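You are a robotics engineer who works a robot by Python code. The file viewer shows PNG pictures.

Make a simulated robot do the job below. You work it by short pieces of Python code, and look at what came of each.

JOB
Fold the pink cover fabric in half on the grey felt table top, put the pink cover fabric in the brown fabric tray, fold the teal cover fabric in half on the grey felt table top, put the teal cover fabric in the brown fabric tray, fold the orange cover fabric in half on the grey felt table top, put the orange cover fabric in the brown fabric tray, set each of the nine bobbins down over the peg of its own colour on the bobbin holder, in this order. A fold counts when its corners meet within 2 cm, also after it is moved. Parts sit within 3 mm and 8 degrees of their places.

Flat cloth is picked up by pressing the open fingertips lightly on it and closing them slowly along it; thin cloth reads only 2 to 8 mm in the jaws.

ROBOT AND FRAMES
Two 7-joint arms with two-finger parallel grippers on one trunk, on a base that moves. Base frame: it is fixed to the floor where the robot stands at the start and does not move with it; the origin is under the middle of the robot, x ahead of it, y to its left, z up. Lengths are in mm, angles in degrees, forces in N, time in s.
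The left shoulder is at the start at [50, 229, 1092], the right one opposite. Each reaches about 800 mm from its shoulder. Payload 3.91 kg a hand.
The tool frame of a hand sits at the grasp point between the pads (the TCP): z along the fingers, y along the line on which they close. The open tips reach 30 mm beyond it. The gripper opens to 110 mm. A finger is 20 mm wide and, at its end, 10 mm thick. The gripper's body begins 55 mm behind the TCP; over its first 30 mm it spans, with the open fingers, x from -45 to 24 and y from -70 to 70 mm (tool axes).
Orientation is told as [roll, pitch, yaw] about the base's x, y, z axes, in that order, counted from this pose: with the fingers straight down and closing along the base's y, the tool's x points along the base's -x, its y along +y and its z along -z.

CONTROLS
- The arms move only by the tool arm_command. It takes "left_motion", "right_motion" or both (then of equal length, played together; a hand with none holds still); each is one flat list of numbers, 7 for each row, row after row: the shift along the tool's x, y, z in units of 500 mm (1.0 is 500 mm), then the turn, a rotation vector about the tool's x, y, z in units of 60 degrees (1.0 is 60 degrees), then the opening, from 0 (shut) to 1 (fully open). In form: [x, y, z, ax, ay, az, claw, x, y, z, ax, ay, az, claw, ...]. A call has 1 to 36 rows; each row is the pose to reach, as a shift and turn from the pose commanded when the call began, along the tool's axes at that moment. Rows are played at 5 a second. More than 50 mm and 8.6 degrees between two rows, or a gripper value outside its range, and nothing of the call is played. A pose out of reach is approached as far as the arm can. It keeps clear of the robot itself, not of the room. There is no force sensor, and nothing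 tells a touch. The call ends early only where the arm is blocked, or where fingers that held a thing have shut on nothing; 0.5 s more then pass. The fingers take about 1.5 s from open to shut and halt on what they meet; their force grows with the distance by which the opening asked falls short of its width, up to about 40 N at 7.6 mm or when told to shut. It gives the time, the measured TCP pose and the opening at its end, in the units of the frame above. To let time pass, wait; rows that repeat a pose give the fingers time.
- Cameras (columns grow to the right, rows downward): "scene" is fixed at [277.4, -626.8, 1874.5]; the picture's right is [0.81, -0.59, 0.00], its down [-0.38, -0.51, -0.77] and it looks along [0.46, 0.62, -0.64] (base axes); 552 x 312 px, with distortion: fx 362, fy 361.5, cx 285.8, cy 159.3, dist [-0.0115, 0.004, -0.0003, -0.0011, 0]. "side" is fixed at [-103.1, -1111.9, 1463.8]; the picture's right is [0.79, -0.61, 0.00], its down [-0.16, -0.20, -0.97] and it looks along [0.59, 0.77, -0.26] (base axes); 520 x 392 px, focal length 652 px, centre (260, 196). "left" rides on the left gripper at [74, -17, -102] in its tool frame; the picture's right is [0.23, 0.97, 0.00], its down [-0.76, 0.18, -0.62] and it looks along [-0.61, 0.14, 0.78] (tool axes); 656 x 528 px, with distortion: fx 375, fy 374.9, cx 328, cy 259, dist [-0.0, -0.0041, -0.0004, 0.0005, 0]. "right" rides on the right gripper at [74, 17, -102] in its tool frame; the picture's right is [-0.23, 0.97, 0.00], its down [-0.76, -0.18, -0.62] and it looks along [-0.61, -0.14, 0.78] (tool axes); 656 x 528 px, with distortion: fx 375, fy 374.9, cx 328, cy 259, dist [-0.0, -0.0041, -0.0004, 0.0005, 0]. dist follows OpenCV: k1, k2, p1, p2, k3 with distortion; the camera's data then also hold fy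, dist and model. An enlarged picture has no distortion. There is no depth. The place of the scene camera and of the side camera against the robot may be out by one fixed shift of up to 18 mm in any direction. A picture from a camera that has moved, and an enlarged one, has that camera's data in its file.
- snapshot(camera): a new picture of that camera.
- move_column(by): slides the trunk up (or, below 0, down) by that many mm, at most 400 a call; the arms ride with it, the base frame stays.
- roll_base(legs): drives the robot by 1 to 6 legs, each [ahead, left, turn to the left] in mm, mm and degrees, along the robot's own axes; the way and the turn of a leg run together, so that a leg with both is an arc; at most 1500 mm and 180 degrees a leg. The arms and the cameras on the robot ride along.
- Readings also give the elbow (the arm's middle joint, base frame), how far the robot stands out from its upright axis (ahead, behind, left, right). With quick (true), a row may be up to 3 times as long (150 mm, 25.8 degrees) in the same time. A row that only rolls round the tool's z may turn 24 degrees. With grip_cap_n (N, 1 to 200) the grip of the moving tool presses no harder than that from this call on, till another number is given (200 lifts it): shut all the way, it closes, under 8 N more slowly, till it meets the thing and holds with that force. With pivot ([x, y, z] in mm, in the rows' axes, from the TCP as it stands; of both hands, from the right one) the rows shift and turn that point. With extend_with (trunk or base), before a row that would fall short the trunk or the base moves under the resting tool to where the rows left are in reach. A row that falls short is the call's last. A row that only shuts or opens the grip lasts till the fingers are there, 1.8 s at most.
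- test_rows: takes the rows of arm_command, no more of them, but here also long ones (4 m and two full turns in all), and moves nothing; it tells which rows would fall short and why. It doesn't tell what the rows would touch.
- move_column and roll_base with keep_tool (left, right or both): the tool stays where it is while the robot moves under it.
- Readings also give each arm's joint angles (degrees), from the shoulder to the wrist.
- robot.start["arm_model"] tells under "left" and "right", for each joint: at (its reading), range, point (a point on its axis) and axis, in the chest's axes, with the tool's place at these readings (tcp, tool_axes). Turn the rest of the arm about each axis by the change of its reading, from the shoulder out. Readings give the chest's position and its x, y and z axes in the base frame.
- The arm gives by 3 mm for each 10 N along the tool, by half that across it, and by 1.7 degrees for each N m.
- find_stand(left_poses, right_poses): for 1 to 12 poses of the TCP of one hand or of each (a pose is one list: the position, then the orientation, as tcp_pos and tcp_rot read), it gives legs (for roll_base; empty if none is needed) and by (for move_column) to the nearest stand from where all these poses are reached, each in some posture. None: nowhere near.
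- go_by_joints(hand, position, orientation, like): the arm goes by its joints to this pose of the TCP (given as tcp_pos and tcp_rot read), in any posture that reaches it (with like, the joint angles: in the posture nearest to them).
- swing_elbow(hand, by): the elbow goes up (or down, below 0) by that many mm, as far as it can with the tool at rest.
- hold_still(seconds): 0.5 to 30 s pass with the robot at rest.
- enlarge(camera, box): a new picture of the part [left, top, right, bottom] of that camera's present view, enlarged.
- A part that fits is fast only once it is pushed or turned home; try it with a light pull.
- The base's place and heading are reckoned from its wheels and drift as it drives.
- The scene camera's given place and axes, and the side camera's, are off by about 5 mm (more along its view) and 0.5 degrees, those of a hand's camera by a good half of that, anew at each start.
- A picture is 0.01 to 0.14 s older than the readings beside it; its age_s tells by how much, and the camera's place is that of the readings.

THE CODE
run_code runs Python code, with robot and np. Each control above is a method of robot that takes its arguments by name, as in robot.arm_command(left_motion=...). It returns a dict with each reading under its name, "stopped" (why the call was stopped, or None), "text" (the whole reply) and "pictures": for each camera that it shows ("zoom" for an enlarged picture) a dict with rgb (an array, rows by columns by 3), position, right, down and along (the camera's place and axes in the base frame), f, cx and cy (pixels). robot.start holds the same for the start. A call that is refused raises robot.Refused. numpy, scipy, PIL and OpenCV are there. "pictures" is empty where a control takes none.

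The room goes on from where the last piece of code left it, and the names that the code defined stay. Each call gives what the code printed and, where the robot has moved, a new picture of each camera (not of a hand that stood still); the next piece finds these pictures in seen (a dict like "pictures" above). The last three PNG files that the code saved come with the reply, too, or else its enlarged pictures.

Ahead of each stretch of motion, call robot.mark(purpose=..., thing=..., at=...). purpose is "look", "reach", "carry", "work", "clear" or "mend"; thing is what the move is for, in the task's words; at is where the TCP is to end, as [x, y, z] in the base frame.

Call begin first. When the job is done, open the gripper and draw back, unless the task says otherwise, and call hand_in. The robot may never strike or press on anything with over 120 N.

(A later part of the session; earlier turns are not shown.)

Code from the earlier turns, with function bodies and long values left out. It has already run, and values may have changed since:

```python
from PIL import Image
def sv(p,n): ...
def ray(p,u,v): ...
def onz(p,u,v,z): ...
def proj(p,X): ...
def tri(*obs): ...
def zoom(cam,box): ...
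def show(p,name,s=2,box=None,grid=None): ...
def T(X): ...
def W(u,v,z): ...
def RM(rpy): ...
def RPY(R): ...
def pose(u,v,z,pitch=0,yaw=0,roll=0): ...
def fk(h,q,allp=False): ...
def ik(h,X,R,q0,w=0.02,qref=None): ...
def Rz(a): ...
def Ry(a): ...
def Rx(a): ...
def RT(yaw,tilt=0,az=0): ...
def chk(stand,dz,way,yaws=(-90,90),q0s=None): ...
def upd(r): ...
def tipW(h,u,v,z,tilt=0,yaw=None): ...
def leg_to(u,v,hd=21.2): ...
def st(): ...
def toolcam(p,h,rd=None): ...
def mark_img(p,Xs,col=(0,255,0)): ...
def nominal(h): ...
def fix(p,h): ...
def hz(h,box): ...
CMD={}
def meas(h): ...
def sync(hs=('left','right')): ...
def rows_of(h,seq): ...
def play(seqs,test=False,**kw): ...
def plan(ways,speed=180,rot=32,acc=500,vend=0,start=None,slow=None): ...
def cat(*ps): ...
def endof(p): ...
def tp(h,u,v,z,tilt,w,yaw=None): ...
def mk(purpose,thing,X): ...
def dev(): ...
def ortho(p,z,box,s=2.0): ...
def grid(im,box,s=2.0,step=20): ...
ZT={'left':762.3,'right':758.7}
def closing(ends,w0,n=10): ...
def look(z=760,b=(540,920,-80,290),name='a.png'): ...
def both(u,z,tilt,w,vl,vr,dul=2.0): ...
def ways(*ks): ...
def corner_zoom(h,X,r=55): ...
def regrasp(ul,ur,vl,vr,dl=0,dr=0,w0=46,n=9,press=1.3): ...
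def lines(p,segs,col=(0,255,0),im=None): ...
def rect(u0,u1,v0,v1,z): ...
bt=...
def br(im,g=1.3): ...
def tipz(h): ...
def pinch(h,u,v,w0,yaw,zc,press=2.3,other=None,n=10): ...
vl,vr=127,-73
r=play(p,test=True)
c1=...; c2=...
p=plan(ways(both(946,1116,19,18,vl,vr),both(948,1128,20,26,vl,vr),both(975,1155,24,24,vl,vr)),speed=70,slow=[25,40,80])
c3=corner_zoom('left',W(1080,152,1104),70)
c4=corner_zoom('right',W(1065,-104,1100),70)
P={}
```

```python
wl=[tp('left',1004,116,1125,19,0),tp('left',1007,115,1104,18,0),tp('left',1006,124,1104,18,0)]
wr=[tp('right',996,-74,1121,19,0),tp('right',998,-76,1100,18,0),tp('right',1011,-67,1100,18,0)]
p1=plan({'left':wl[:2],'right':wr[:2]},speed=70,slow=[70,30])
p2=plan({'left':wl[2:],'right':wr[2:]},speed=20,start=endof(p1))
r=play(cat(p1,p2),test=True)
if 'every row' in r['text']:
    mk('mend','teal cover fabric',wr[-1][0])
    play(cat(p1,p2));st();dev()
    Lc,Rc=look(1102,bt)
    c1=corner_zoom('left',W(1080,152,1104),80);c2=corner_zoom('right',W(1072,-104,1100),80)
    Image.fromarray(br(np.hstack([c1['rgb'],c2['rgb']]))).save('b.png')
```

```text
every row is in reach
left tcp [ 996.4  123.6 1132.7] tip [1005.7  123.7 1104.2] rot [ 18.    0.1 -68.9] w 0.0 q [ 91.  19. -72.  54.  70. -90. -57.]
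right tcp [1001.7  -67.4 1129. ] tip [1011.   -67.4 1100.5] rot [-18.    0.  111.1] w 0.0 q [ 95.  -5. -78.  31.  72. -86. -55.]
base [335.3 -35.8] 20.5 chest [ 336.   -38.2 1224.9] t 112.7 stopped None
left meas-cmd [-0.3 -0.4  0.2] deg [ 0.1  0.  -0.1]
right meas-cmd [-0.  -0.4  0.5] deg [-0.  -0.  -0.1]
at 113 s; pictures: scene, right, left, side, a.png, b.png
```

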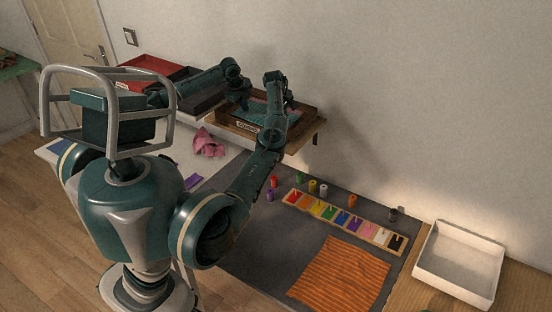

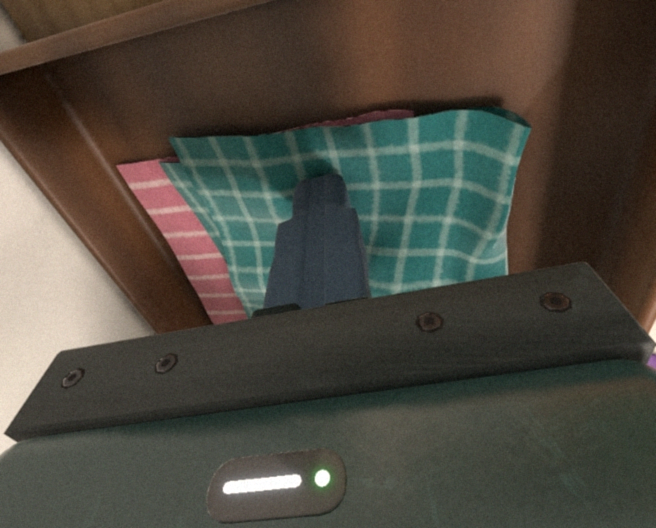

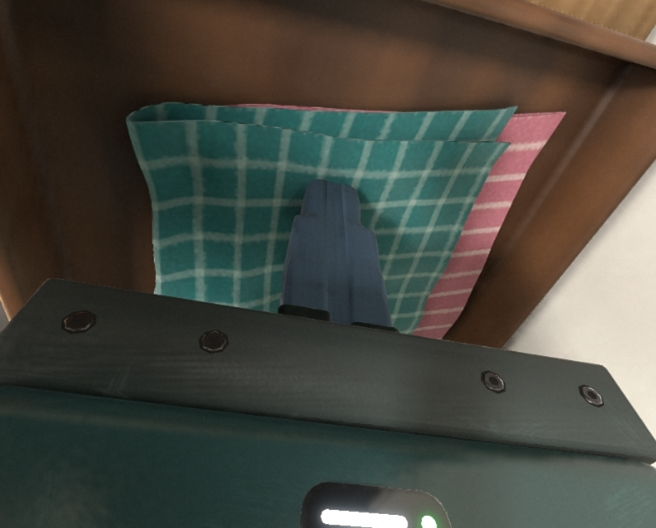

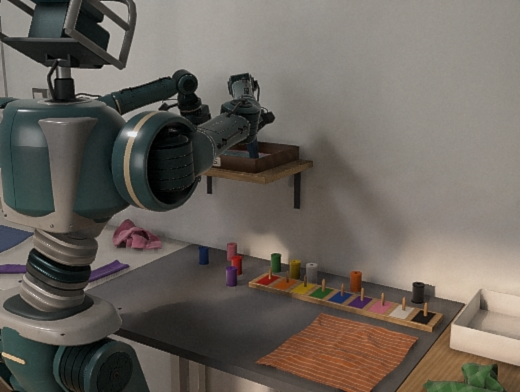

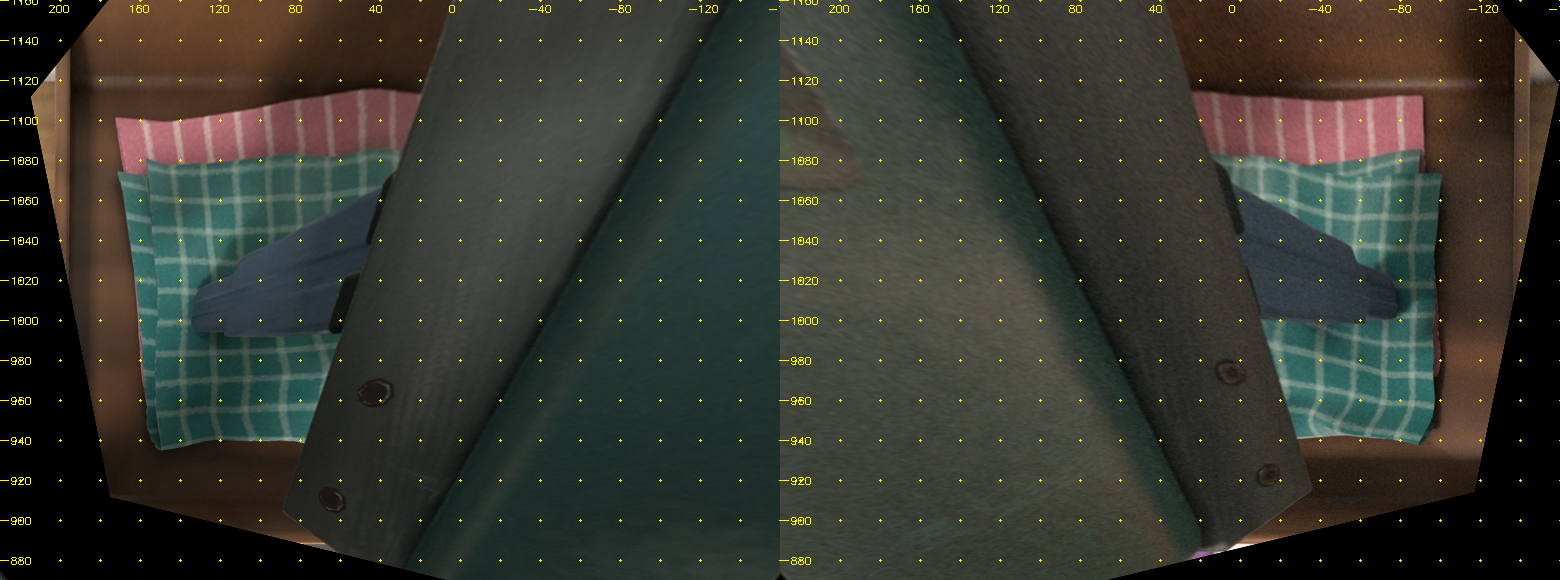

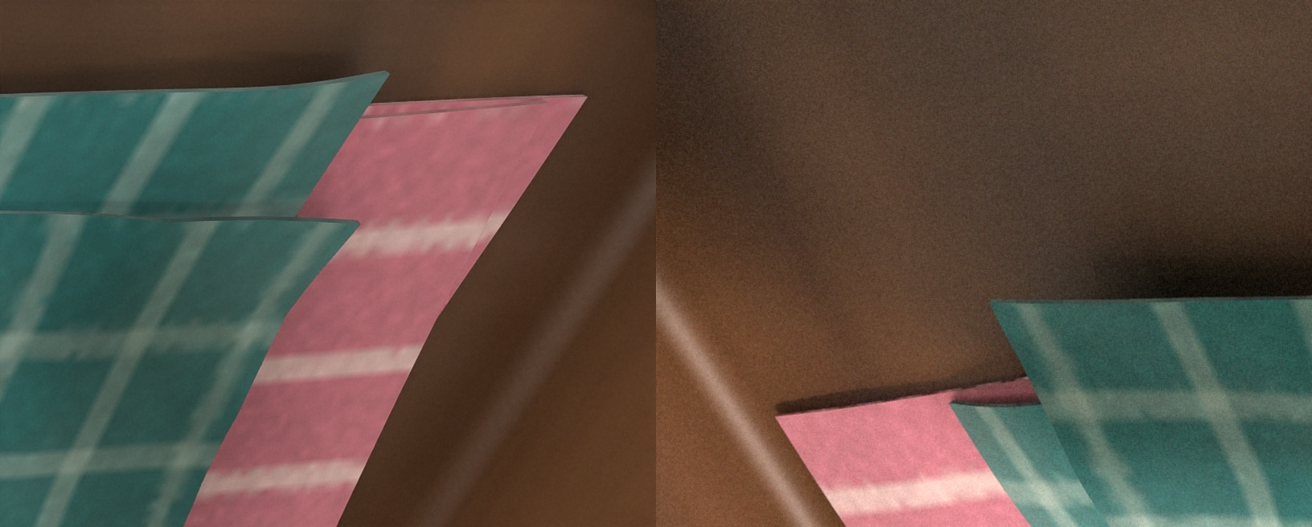

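```python
p=plan({'left':[tp('left',1010,123,1120,19,0),tp('left',1045,114,1122,27,0),tp('left',1064,110,1116,30,0)],'right':[tp('right',1015,-68,1117,19,0),tp('right',1070,-77,1120,33,0),tp('right',1093,-80,1112,38,0)]},speed=80)
r=play(p,test=True)
if 'every row' in r['text']:
    mk('mend','teal cover fabric',p['right'][-1][0])
    play(p);st();dev()
    bs=(1000,1150,-140,190)
    c3=corner_zoom('left',W(1080,160,1104),80);c4=corner_zoom('right',W(1085,-90,1098),80)
    Image.fromarray(br(np.hstack([c3['rgb'],c4['rgb']]))).save('b.png')
    Lc,Rc=look(1099,bt)
```

```text
every row is in reach
left tcp [1048.7  109.  1141.5] tip [1063.8  109.1 1115.5] rot [ 30.1   0.2 -68.9] w 0.0 q [ 91.  14. -72.  46.  62. -78. -59.]
right tcp [1074.4  -81.  1135.7] tip [1092.9  -81.  1112.1] rot [-38.   -0.2 111.1] w 0.0 q [ 94.  -7. -80.  24.  62. -65. -56.]
base [335.3 -35.8] 20.5 chest [ 336.2  -38.5 1224.9] t 114.6 stopped None
left meas-cmd [-0.3 -1.  -0.5] deg [ 0.2 -0.  -0.1]
right meas-cmd [-0.1 -1.   0.1] deg [ 0.2  0.1 -0.1]
at 115 s; pictures: scene, right, left, side, b.png, a.png
```

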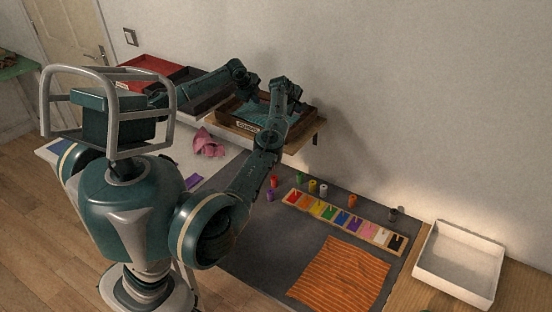

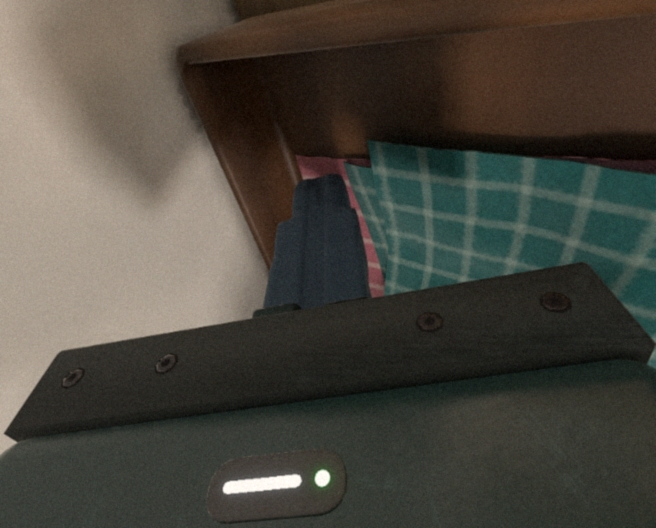

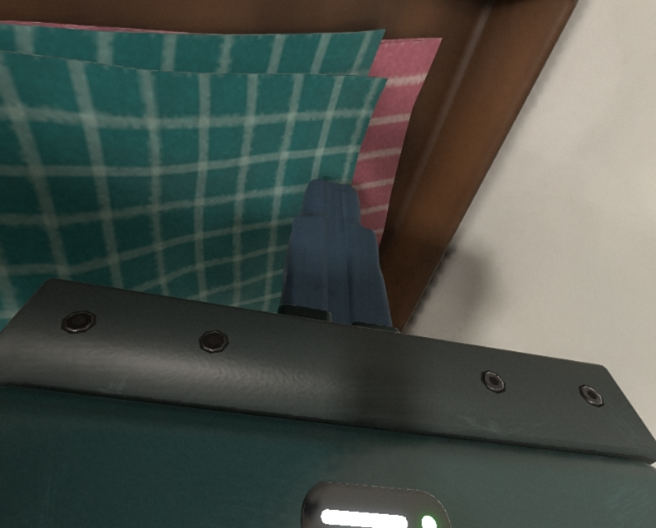

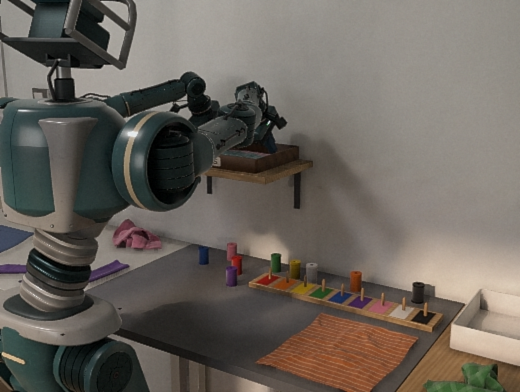

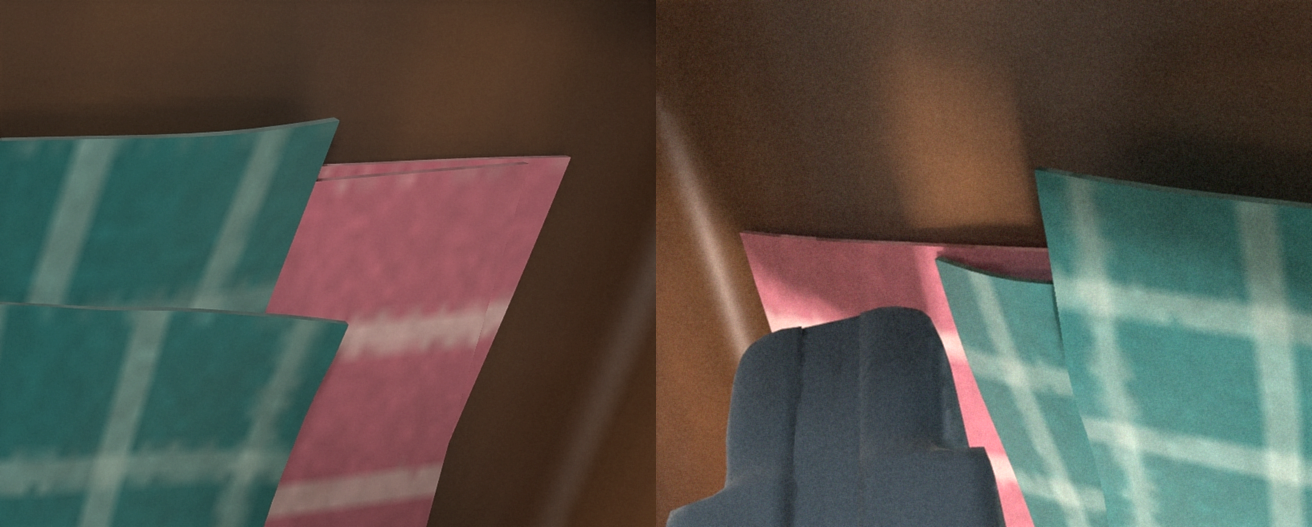

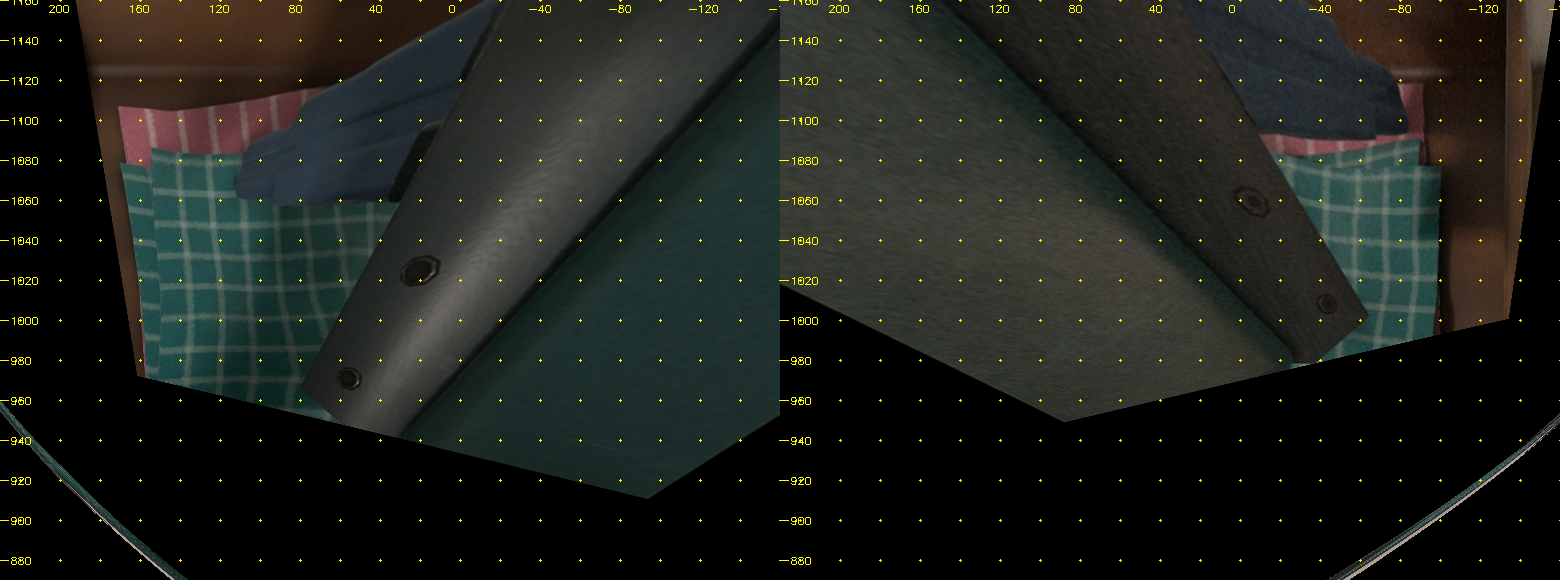

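```python
p=plan({'left':[tp('left',1064,109,1109,30,0)],'right':[tp('right',1093.5,-80,1099,38,0)]},speed=25)
mk('mend','teal cover fabric',p['right'][-1][0])
play(p);dev()
g=meas('right')[0][2]-CMD['right'][0][2]
zr=1099 if g>1.0 else 1097
p=plan({'left':[tp('left',1064,109,1106,30,0),tp('left',1064,119.5,1106,30,0)],'right':[tp('right',1093.5,-80,zr,38,0)]*2},speed=18)
play(p);st();dev()
c3=corner_zoom('left',W(1080,160,1104),80);c4=corner_zoom('right',W(1085,-90,1098),80)
Image.fromarray(br(np.hstack([c3['rgb'],c4['rgb']]))).save('b.png')
Lc,Rc=look(1099,bt)
```

```text
left meas-cmd [-0.3 -0.1 -0.4] deg [ 0.2 -0.  -0.1]
right meas-cmd [ 0.2 -0.3  3.3] deg [ 0.3 -0.2 -0.1]
left tcp [1048.4  119.7 1132.4] tip [1063.5  119.7 1106.4] rot [ 30.1   0.2 -68.9] w 0.0 q [ 91.  16. -74.  47.  64. -76. -59.]
right tcp [1075.1  -80.2 1125.9] tip [1093.7  -80.2 1102.4] rot [-38.3  -0.1 111.1] w 0.0 q [ 92.  -6. -80.  24.  62. -64. -56.]
base [335.3 -35.8] 20.5 chest [ 335.6  -38.4 1226.9] t 116.9 stopped None
left meas-cmd [-0.6  0.2  0.4] deg [ 0.2 -0.  -0.1]
right meas-cmd [ 0.1 -0.2  3.3] deg [ 0.2 -0.2 -0.1]
at 117 s; pictures: scene, right, left, side, b.png, a.png
```

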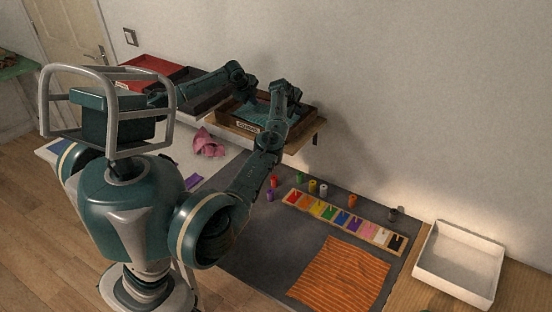

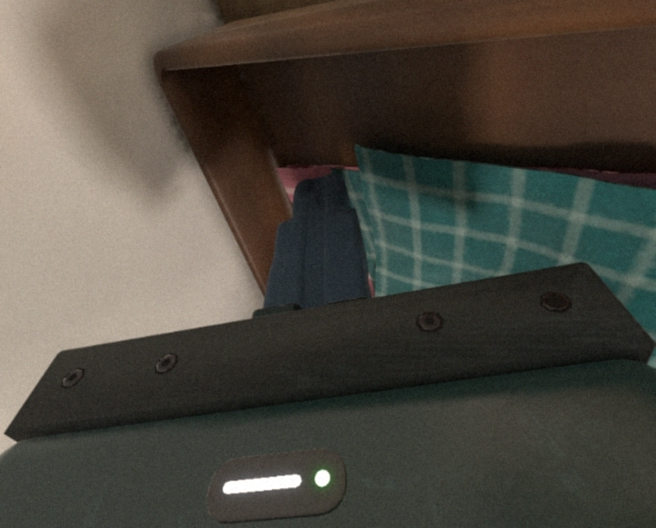

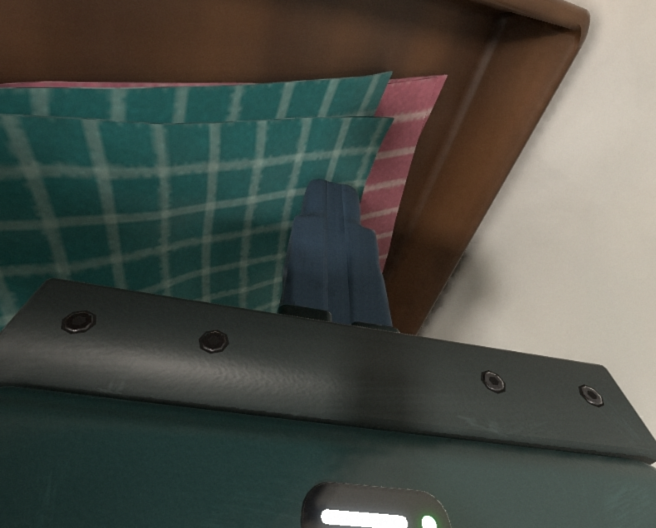

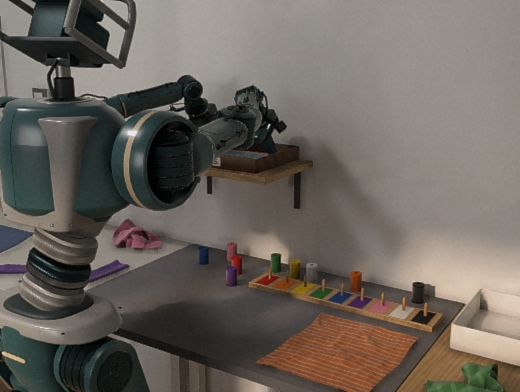

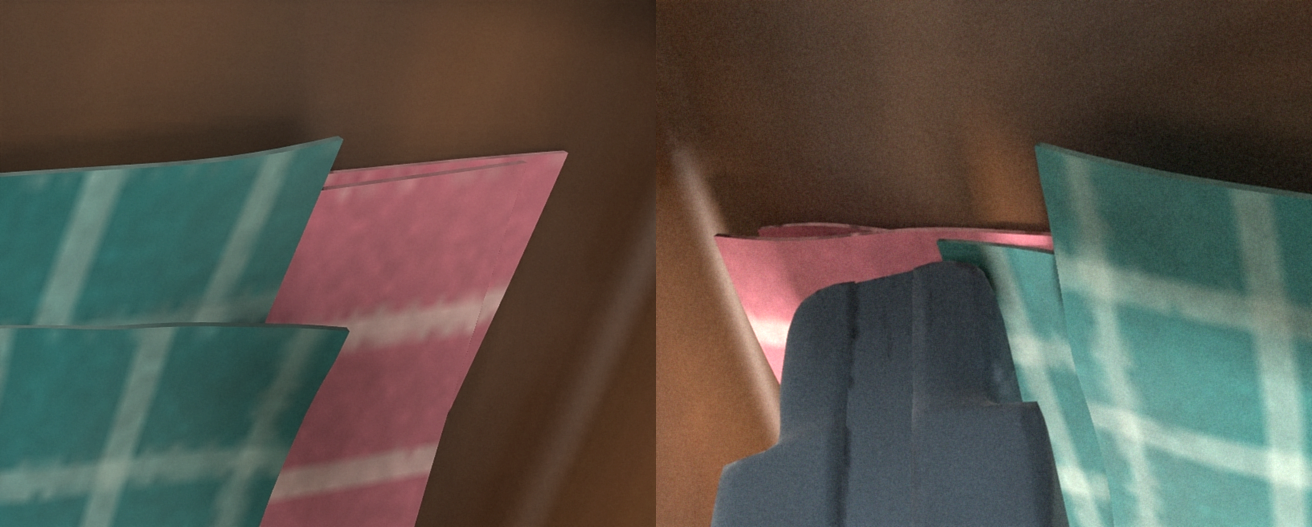

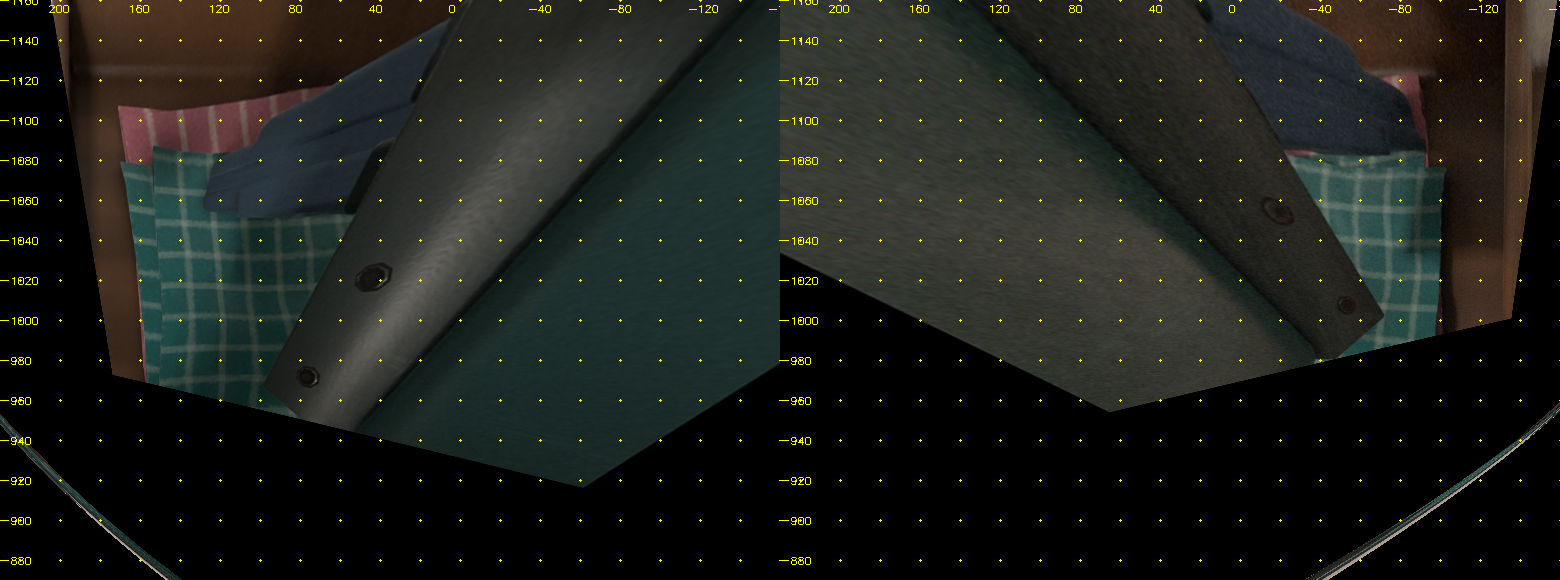

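```python
p=plan({'left':[tp('left',1064,119.5,1103.7,30,0),tp('left',1064,130,1103.7,30,0)]},speed=18)
play(p);st();dev()
c3=corner_zoom('left',W(1080,160,1104),80);c4=corner_zoom('right',W(1085,-90,1098),80)
Image.fromarray(br(np.hstack([c3['rgb'],c4['rgb']]))).save('b.png')
Lc,Rc=look(1099,bt)
```

```text
left tcp [1048.8  129.2 1130.9] tip [1063.9  129.2 1105. ] rot [ 30.2   0.1 -68.9] w 0.0 q [ 90.  17. -74.  48.  64. -76. -60.]
right tcp [1075.   -80.3 1126. ] tip [1093.7  -80.2 1102.5] rot [-38.4  -0.2 111.2] w 0.0 q [ 92.  -6. -80.  24.  62. -64. -56.]
base [335.4 -35.8] 20.5 chest [ 335.4  -38.5 1227. ] t 118.1 stopped None
left meas-cmd [-0.2 -0.8  1.2] deg [ 0.2 -0.2 -0.1]
right meas-cmd [-0.  -0.3  3.4] deg [ 0.3 -0.3 -0. ]
at 118 s; pictures: scene, left, side, b.png, a.png
```

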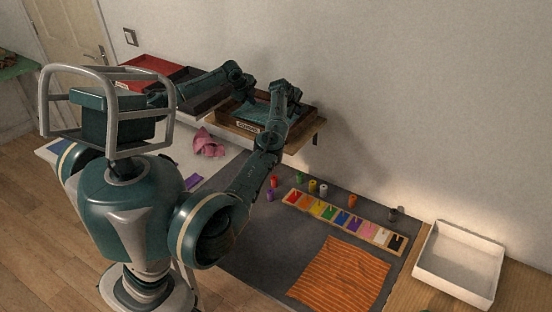

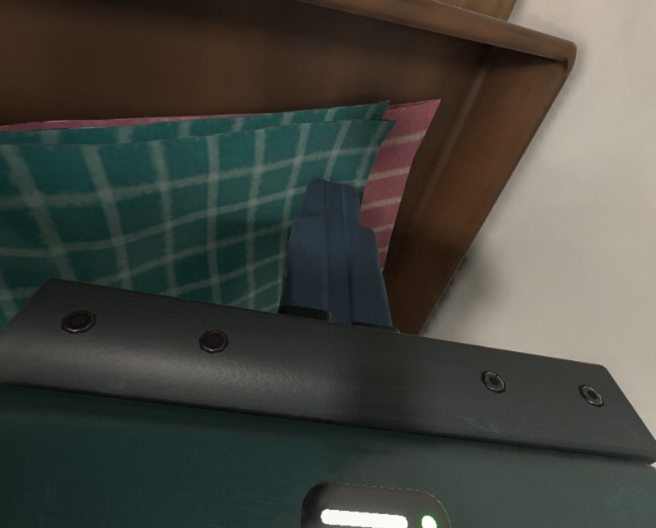

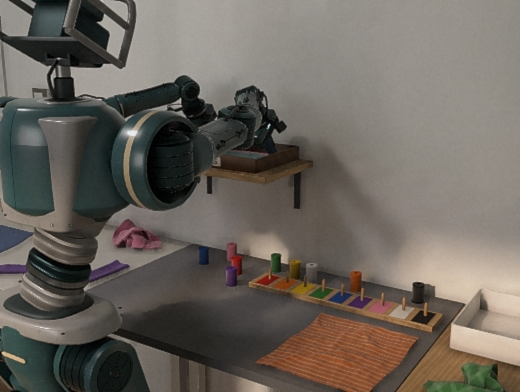

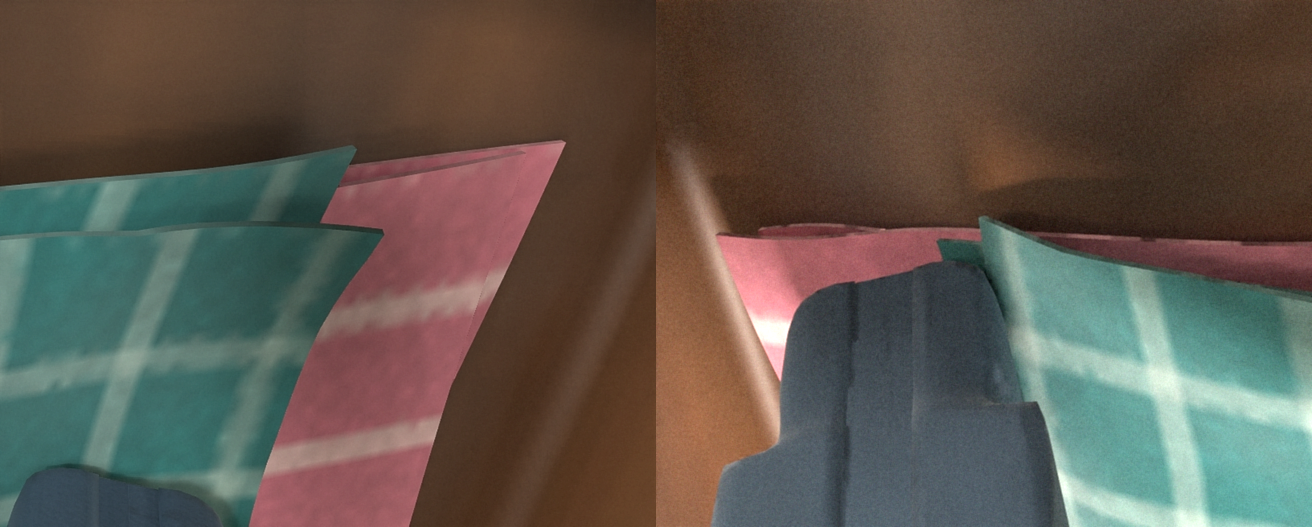

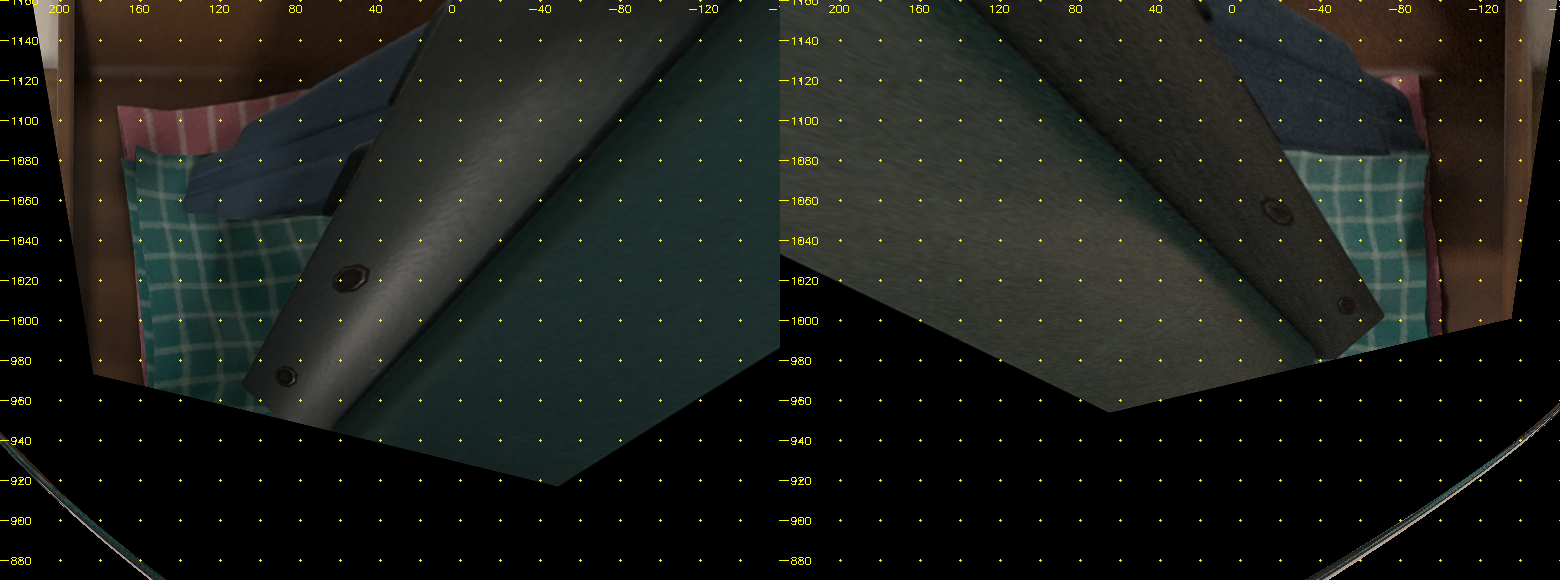

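```python
p=plan({'left':[tp('left',1063,130,1120,30,0),tp('left',1000,128,1175,28,20)],'right':[tp('right',1093,-80,1116,38,0),tp('right',1005,-75,1173,28,20)]},speed=120,slow=[45,130])
mk('clear','teal cover fabric',p['left'][-1][0])
play(p);st()
c3=corner_zoom('left',W(1083,163,1102),60);c4=corner_zoom('right',W(1088,-92,1099),60)
Image.fromarray(br(np.hstack([c3['rgb'],c4['rgb']]))).save('b.png')
Lc,Rc=look(1100,bt)
```

```text
left tcp [ 986.2  127.6 1201.6] tip [1000.3  127.7 1175.1] rot [ 28.    0.2 -68.8] w 18.6 q [ 95.  24. -70.  66.  67. -90. -52.]
right tcp [ 991.1  -75.4 1199.4] tip [1005.3  -75.4 1173. ] rot [-28.2   0.  111.1] w 18.9 q [100.   4. -78.  51.  70. -86. -45.]
base [335.3 -35.8] 20.5 chest [ 336.2  -38.5 1227.5] t 120.4 stopped None
at 120 s; pictures: scene, right, left, side, b.png, a.png
```

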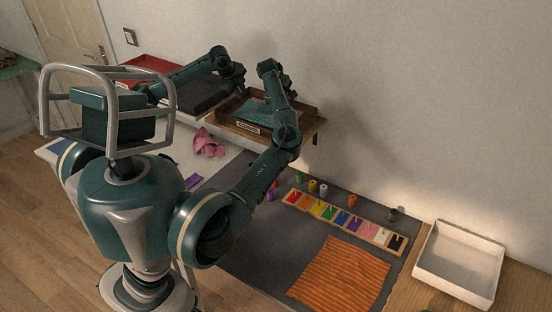

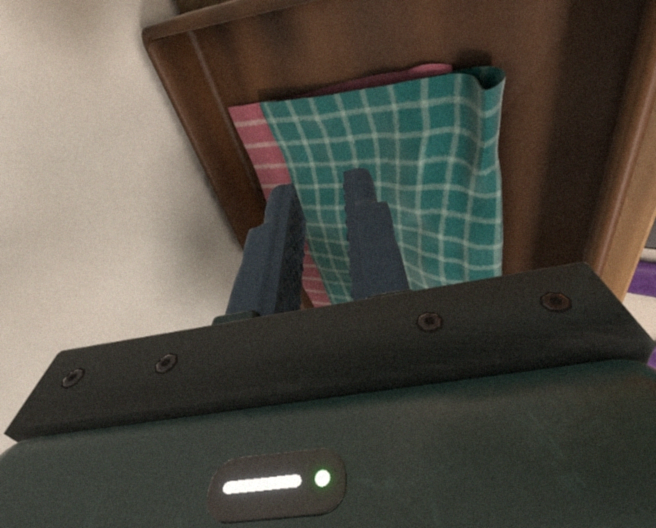

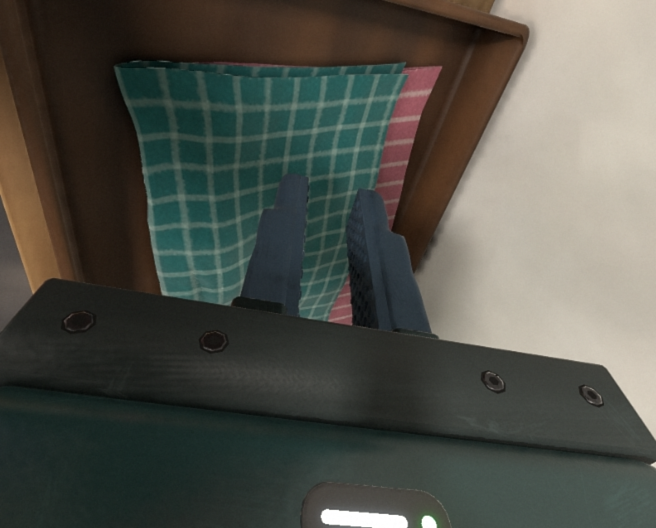

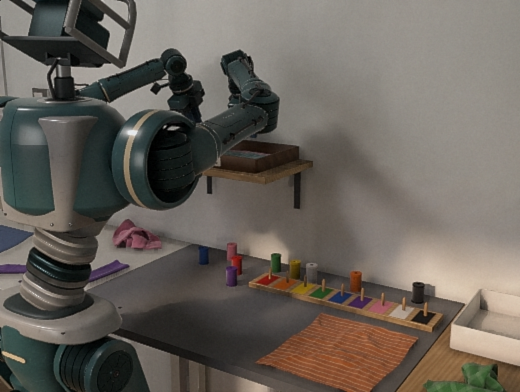

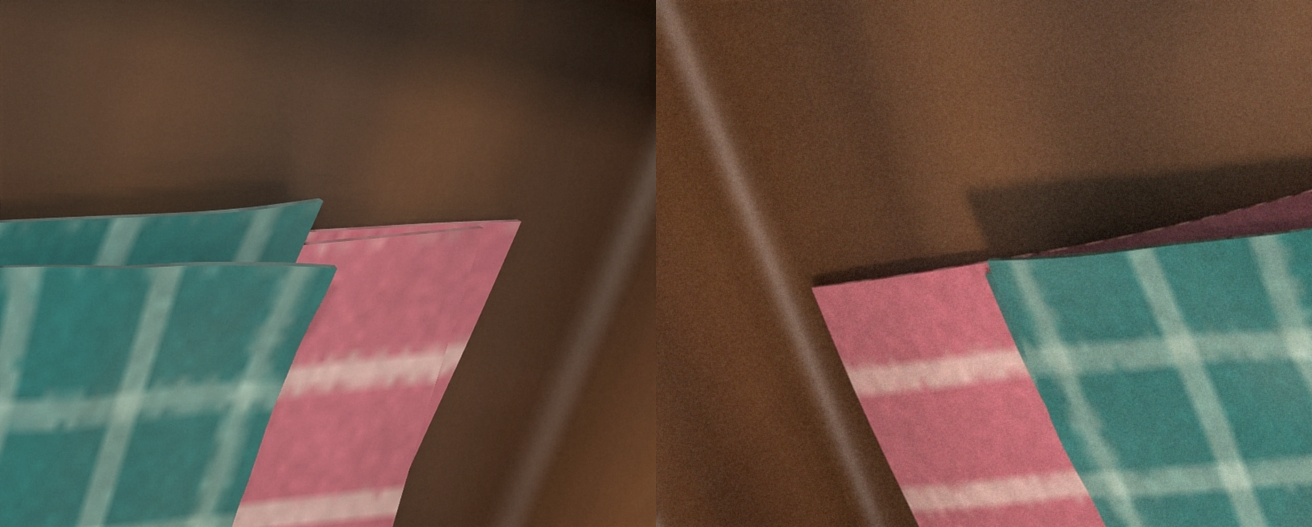

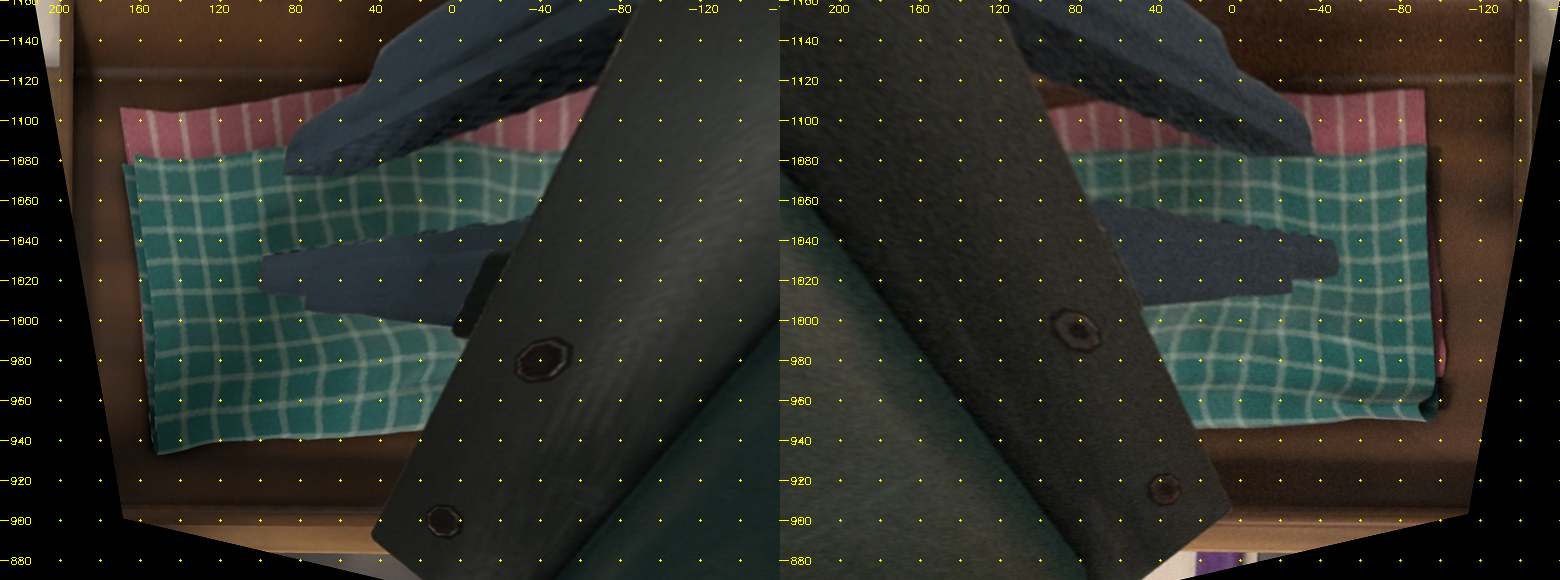

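```python
p=plan(ways(both(890,1185,26,40,110,-92),both(795,1125,24,54,50,-150),both(750,1000,15,58,-40,-240),both(720,885,0,60,-110,-310)),speed=210)
r=play(p,test=True)
if 'every row' in r['text']:
    mk('reach','orange cover fabric',W(720,-470,915))
    play(p)
    l=leg_to(335,-298);print(l)
    r=upd(robot.roll_base(legs=[l]));sync();st()
    bo=(540,920,-650,-290)
    Lb,Rb=look(760,bo)
```

```text
every row is in reach
[1.3437542615599196, -262.24077987816037, 0.6999999999999993]
left tcp [ 724.  -370.8  916.1] tip [ 723.9 -370.7  886.1] rot [ -0.1   0.2 -68. ] w 58.6 q [ 69.   3. -89.  88.  69. -90.  -5.]
right tcp [ 722.2 -570.8  914.8] tip [ 722.2 -570.9  884.8] rot [  0.    0.2 112. ] w 59.1 q [ 68.  63. -88. 116.  73. -79. -36.]
base [ 338.9 -305.6] 21.5 chest [ 337.2 -303.3 1229.6] t 126.9 stopped None
at 127 s; pictures: scene, right, left, side, a.png
```

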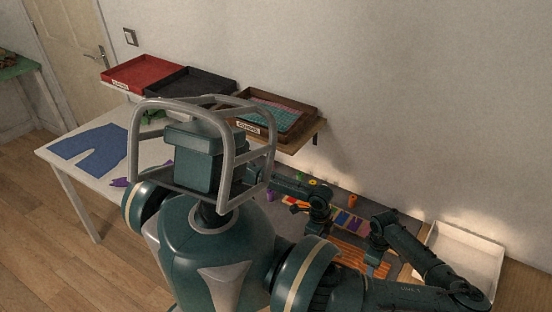

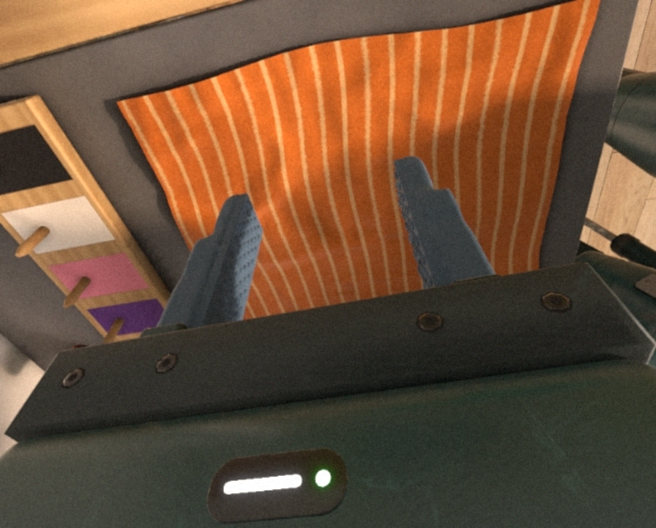

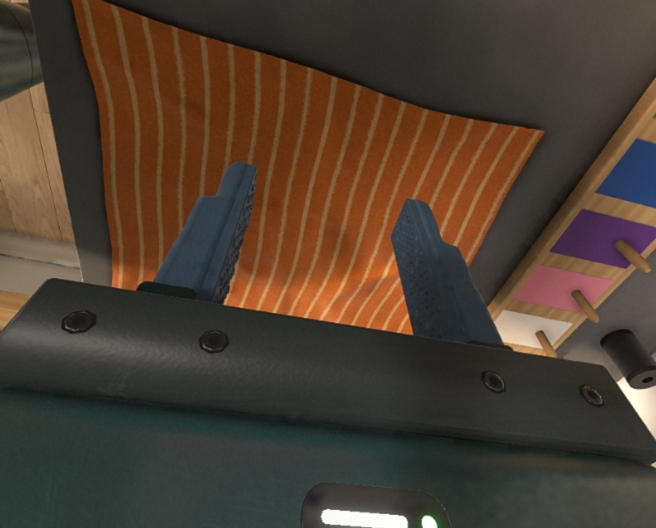

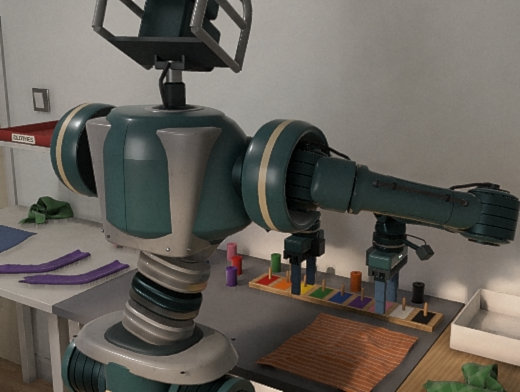

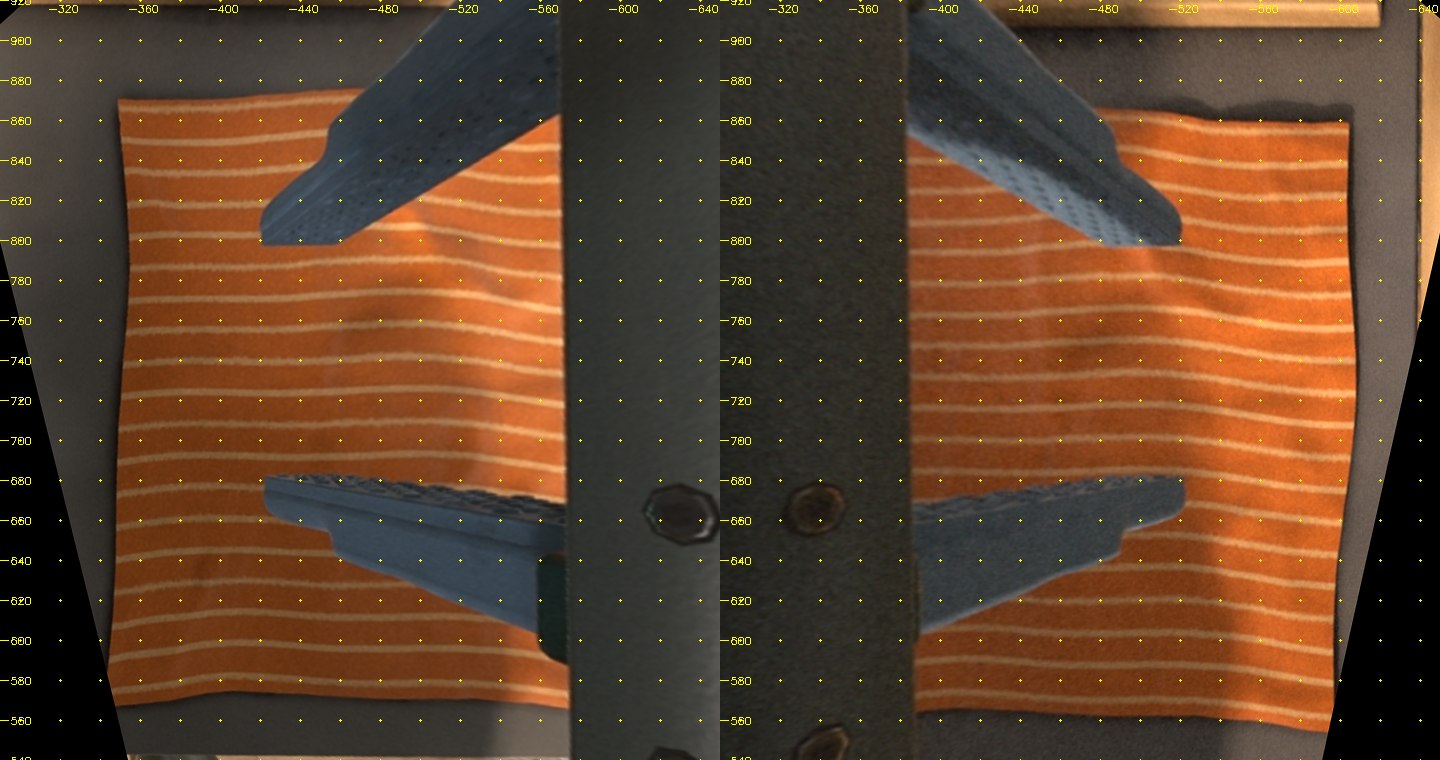

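```python
yl,yr=-91,89
p=plan({'left':[tp('left',726,-378,815,0,60,yl),tp('left',726,-378,800,0,60,yl)],'right':[tp('right',718,-578,775,0,58,yr),tp('right',718,-578,756,0,58,yr)]},speed=130,slow=[130,35])
mk('reach','orange cover fabric',p['right'][-1][0])
play(p);dev();zc=tipz('right');print('contact',zc)
if zc>756.8:
    ZT['right']=zc
    play(pinch('right',718,-578,58,yr,zc));st();dev()
Lb,Rb=look(760,bo);show(zoom('side',[245,285,425,392]),'c.png',2)
```

```text
left meas-cmd [-0.5  0.2  0.2] deg [-0.2 -0.1  0.1]
right meas-cmd [-0.  -0.   3.8] deg [-0.1  0.1 -0.1]
contact 759.8000913851331
left tcp [ 725.8 -377.7  830.5] tip [ 725.8 -377.8  800.5] rot [  0.   -0.2 -69.7] w 58.6 q [ 61.   0. -94.  77.  62. -80. -11.]
right tcp [ 717.8 -579.2  789.9] tip [ 717.9 -579.1  759.9] rot [ -0.1  -0.2 110.1] w 6.5 q [ 54.  57. -92. 102.  62. -64. -36.]
base [ 339.  -305.8] 21.5 chest [ 337.1 -303.3 1229.6] t 137.7 stopped None
left meas-cmd [-0.2  0.3  0.5] deg [-0.2 -0.1  0.1]
right meas-cmd [-0.2  1.6  1.5] deg [ 0.2 -0.  -0.1]
at 138 s; pictures: scene, right, left, side, a.png, c.png
```

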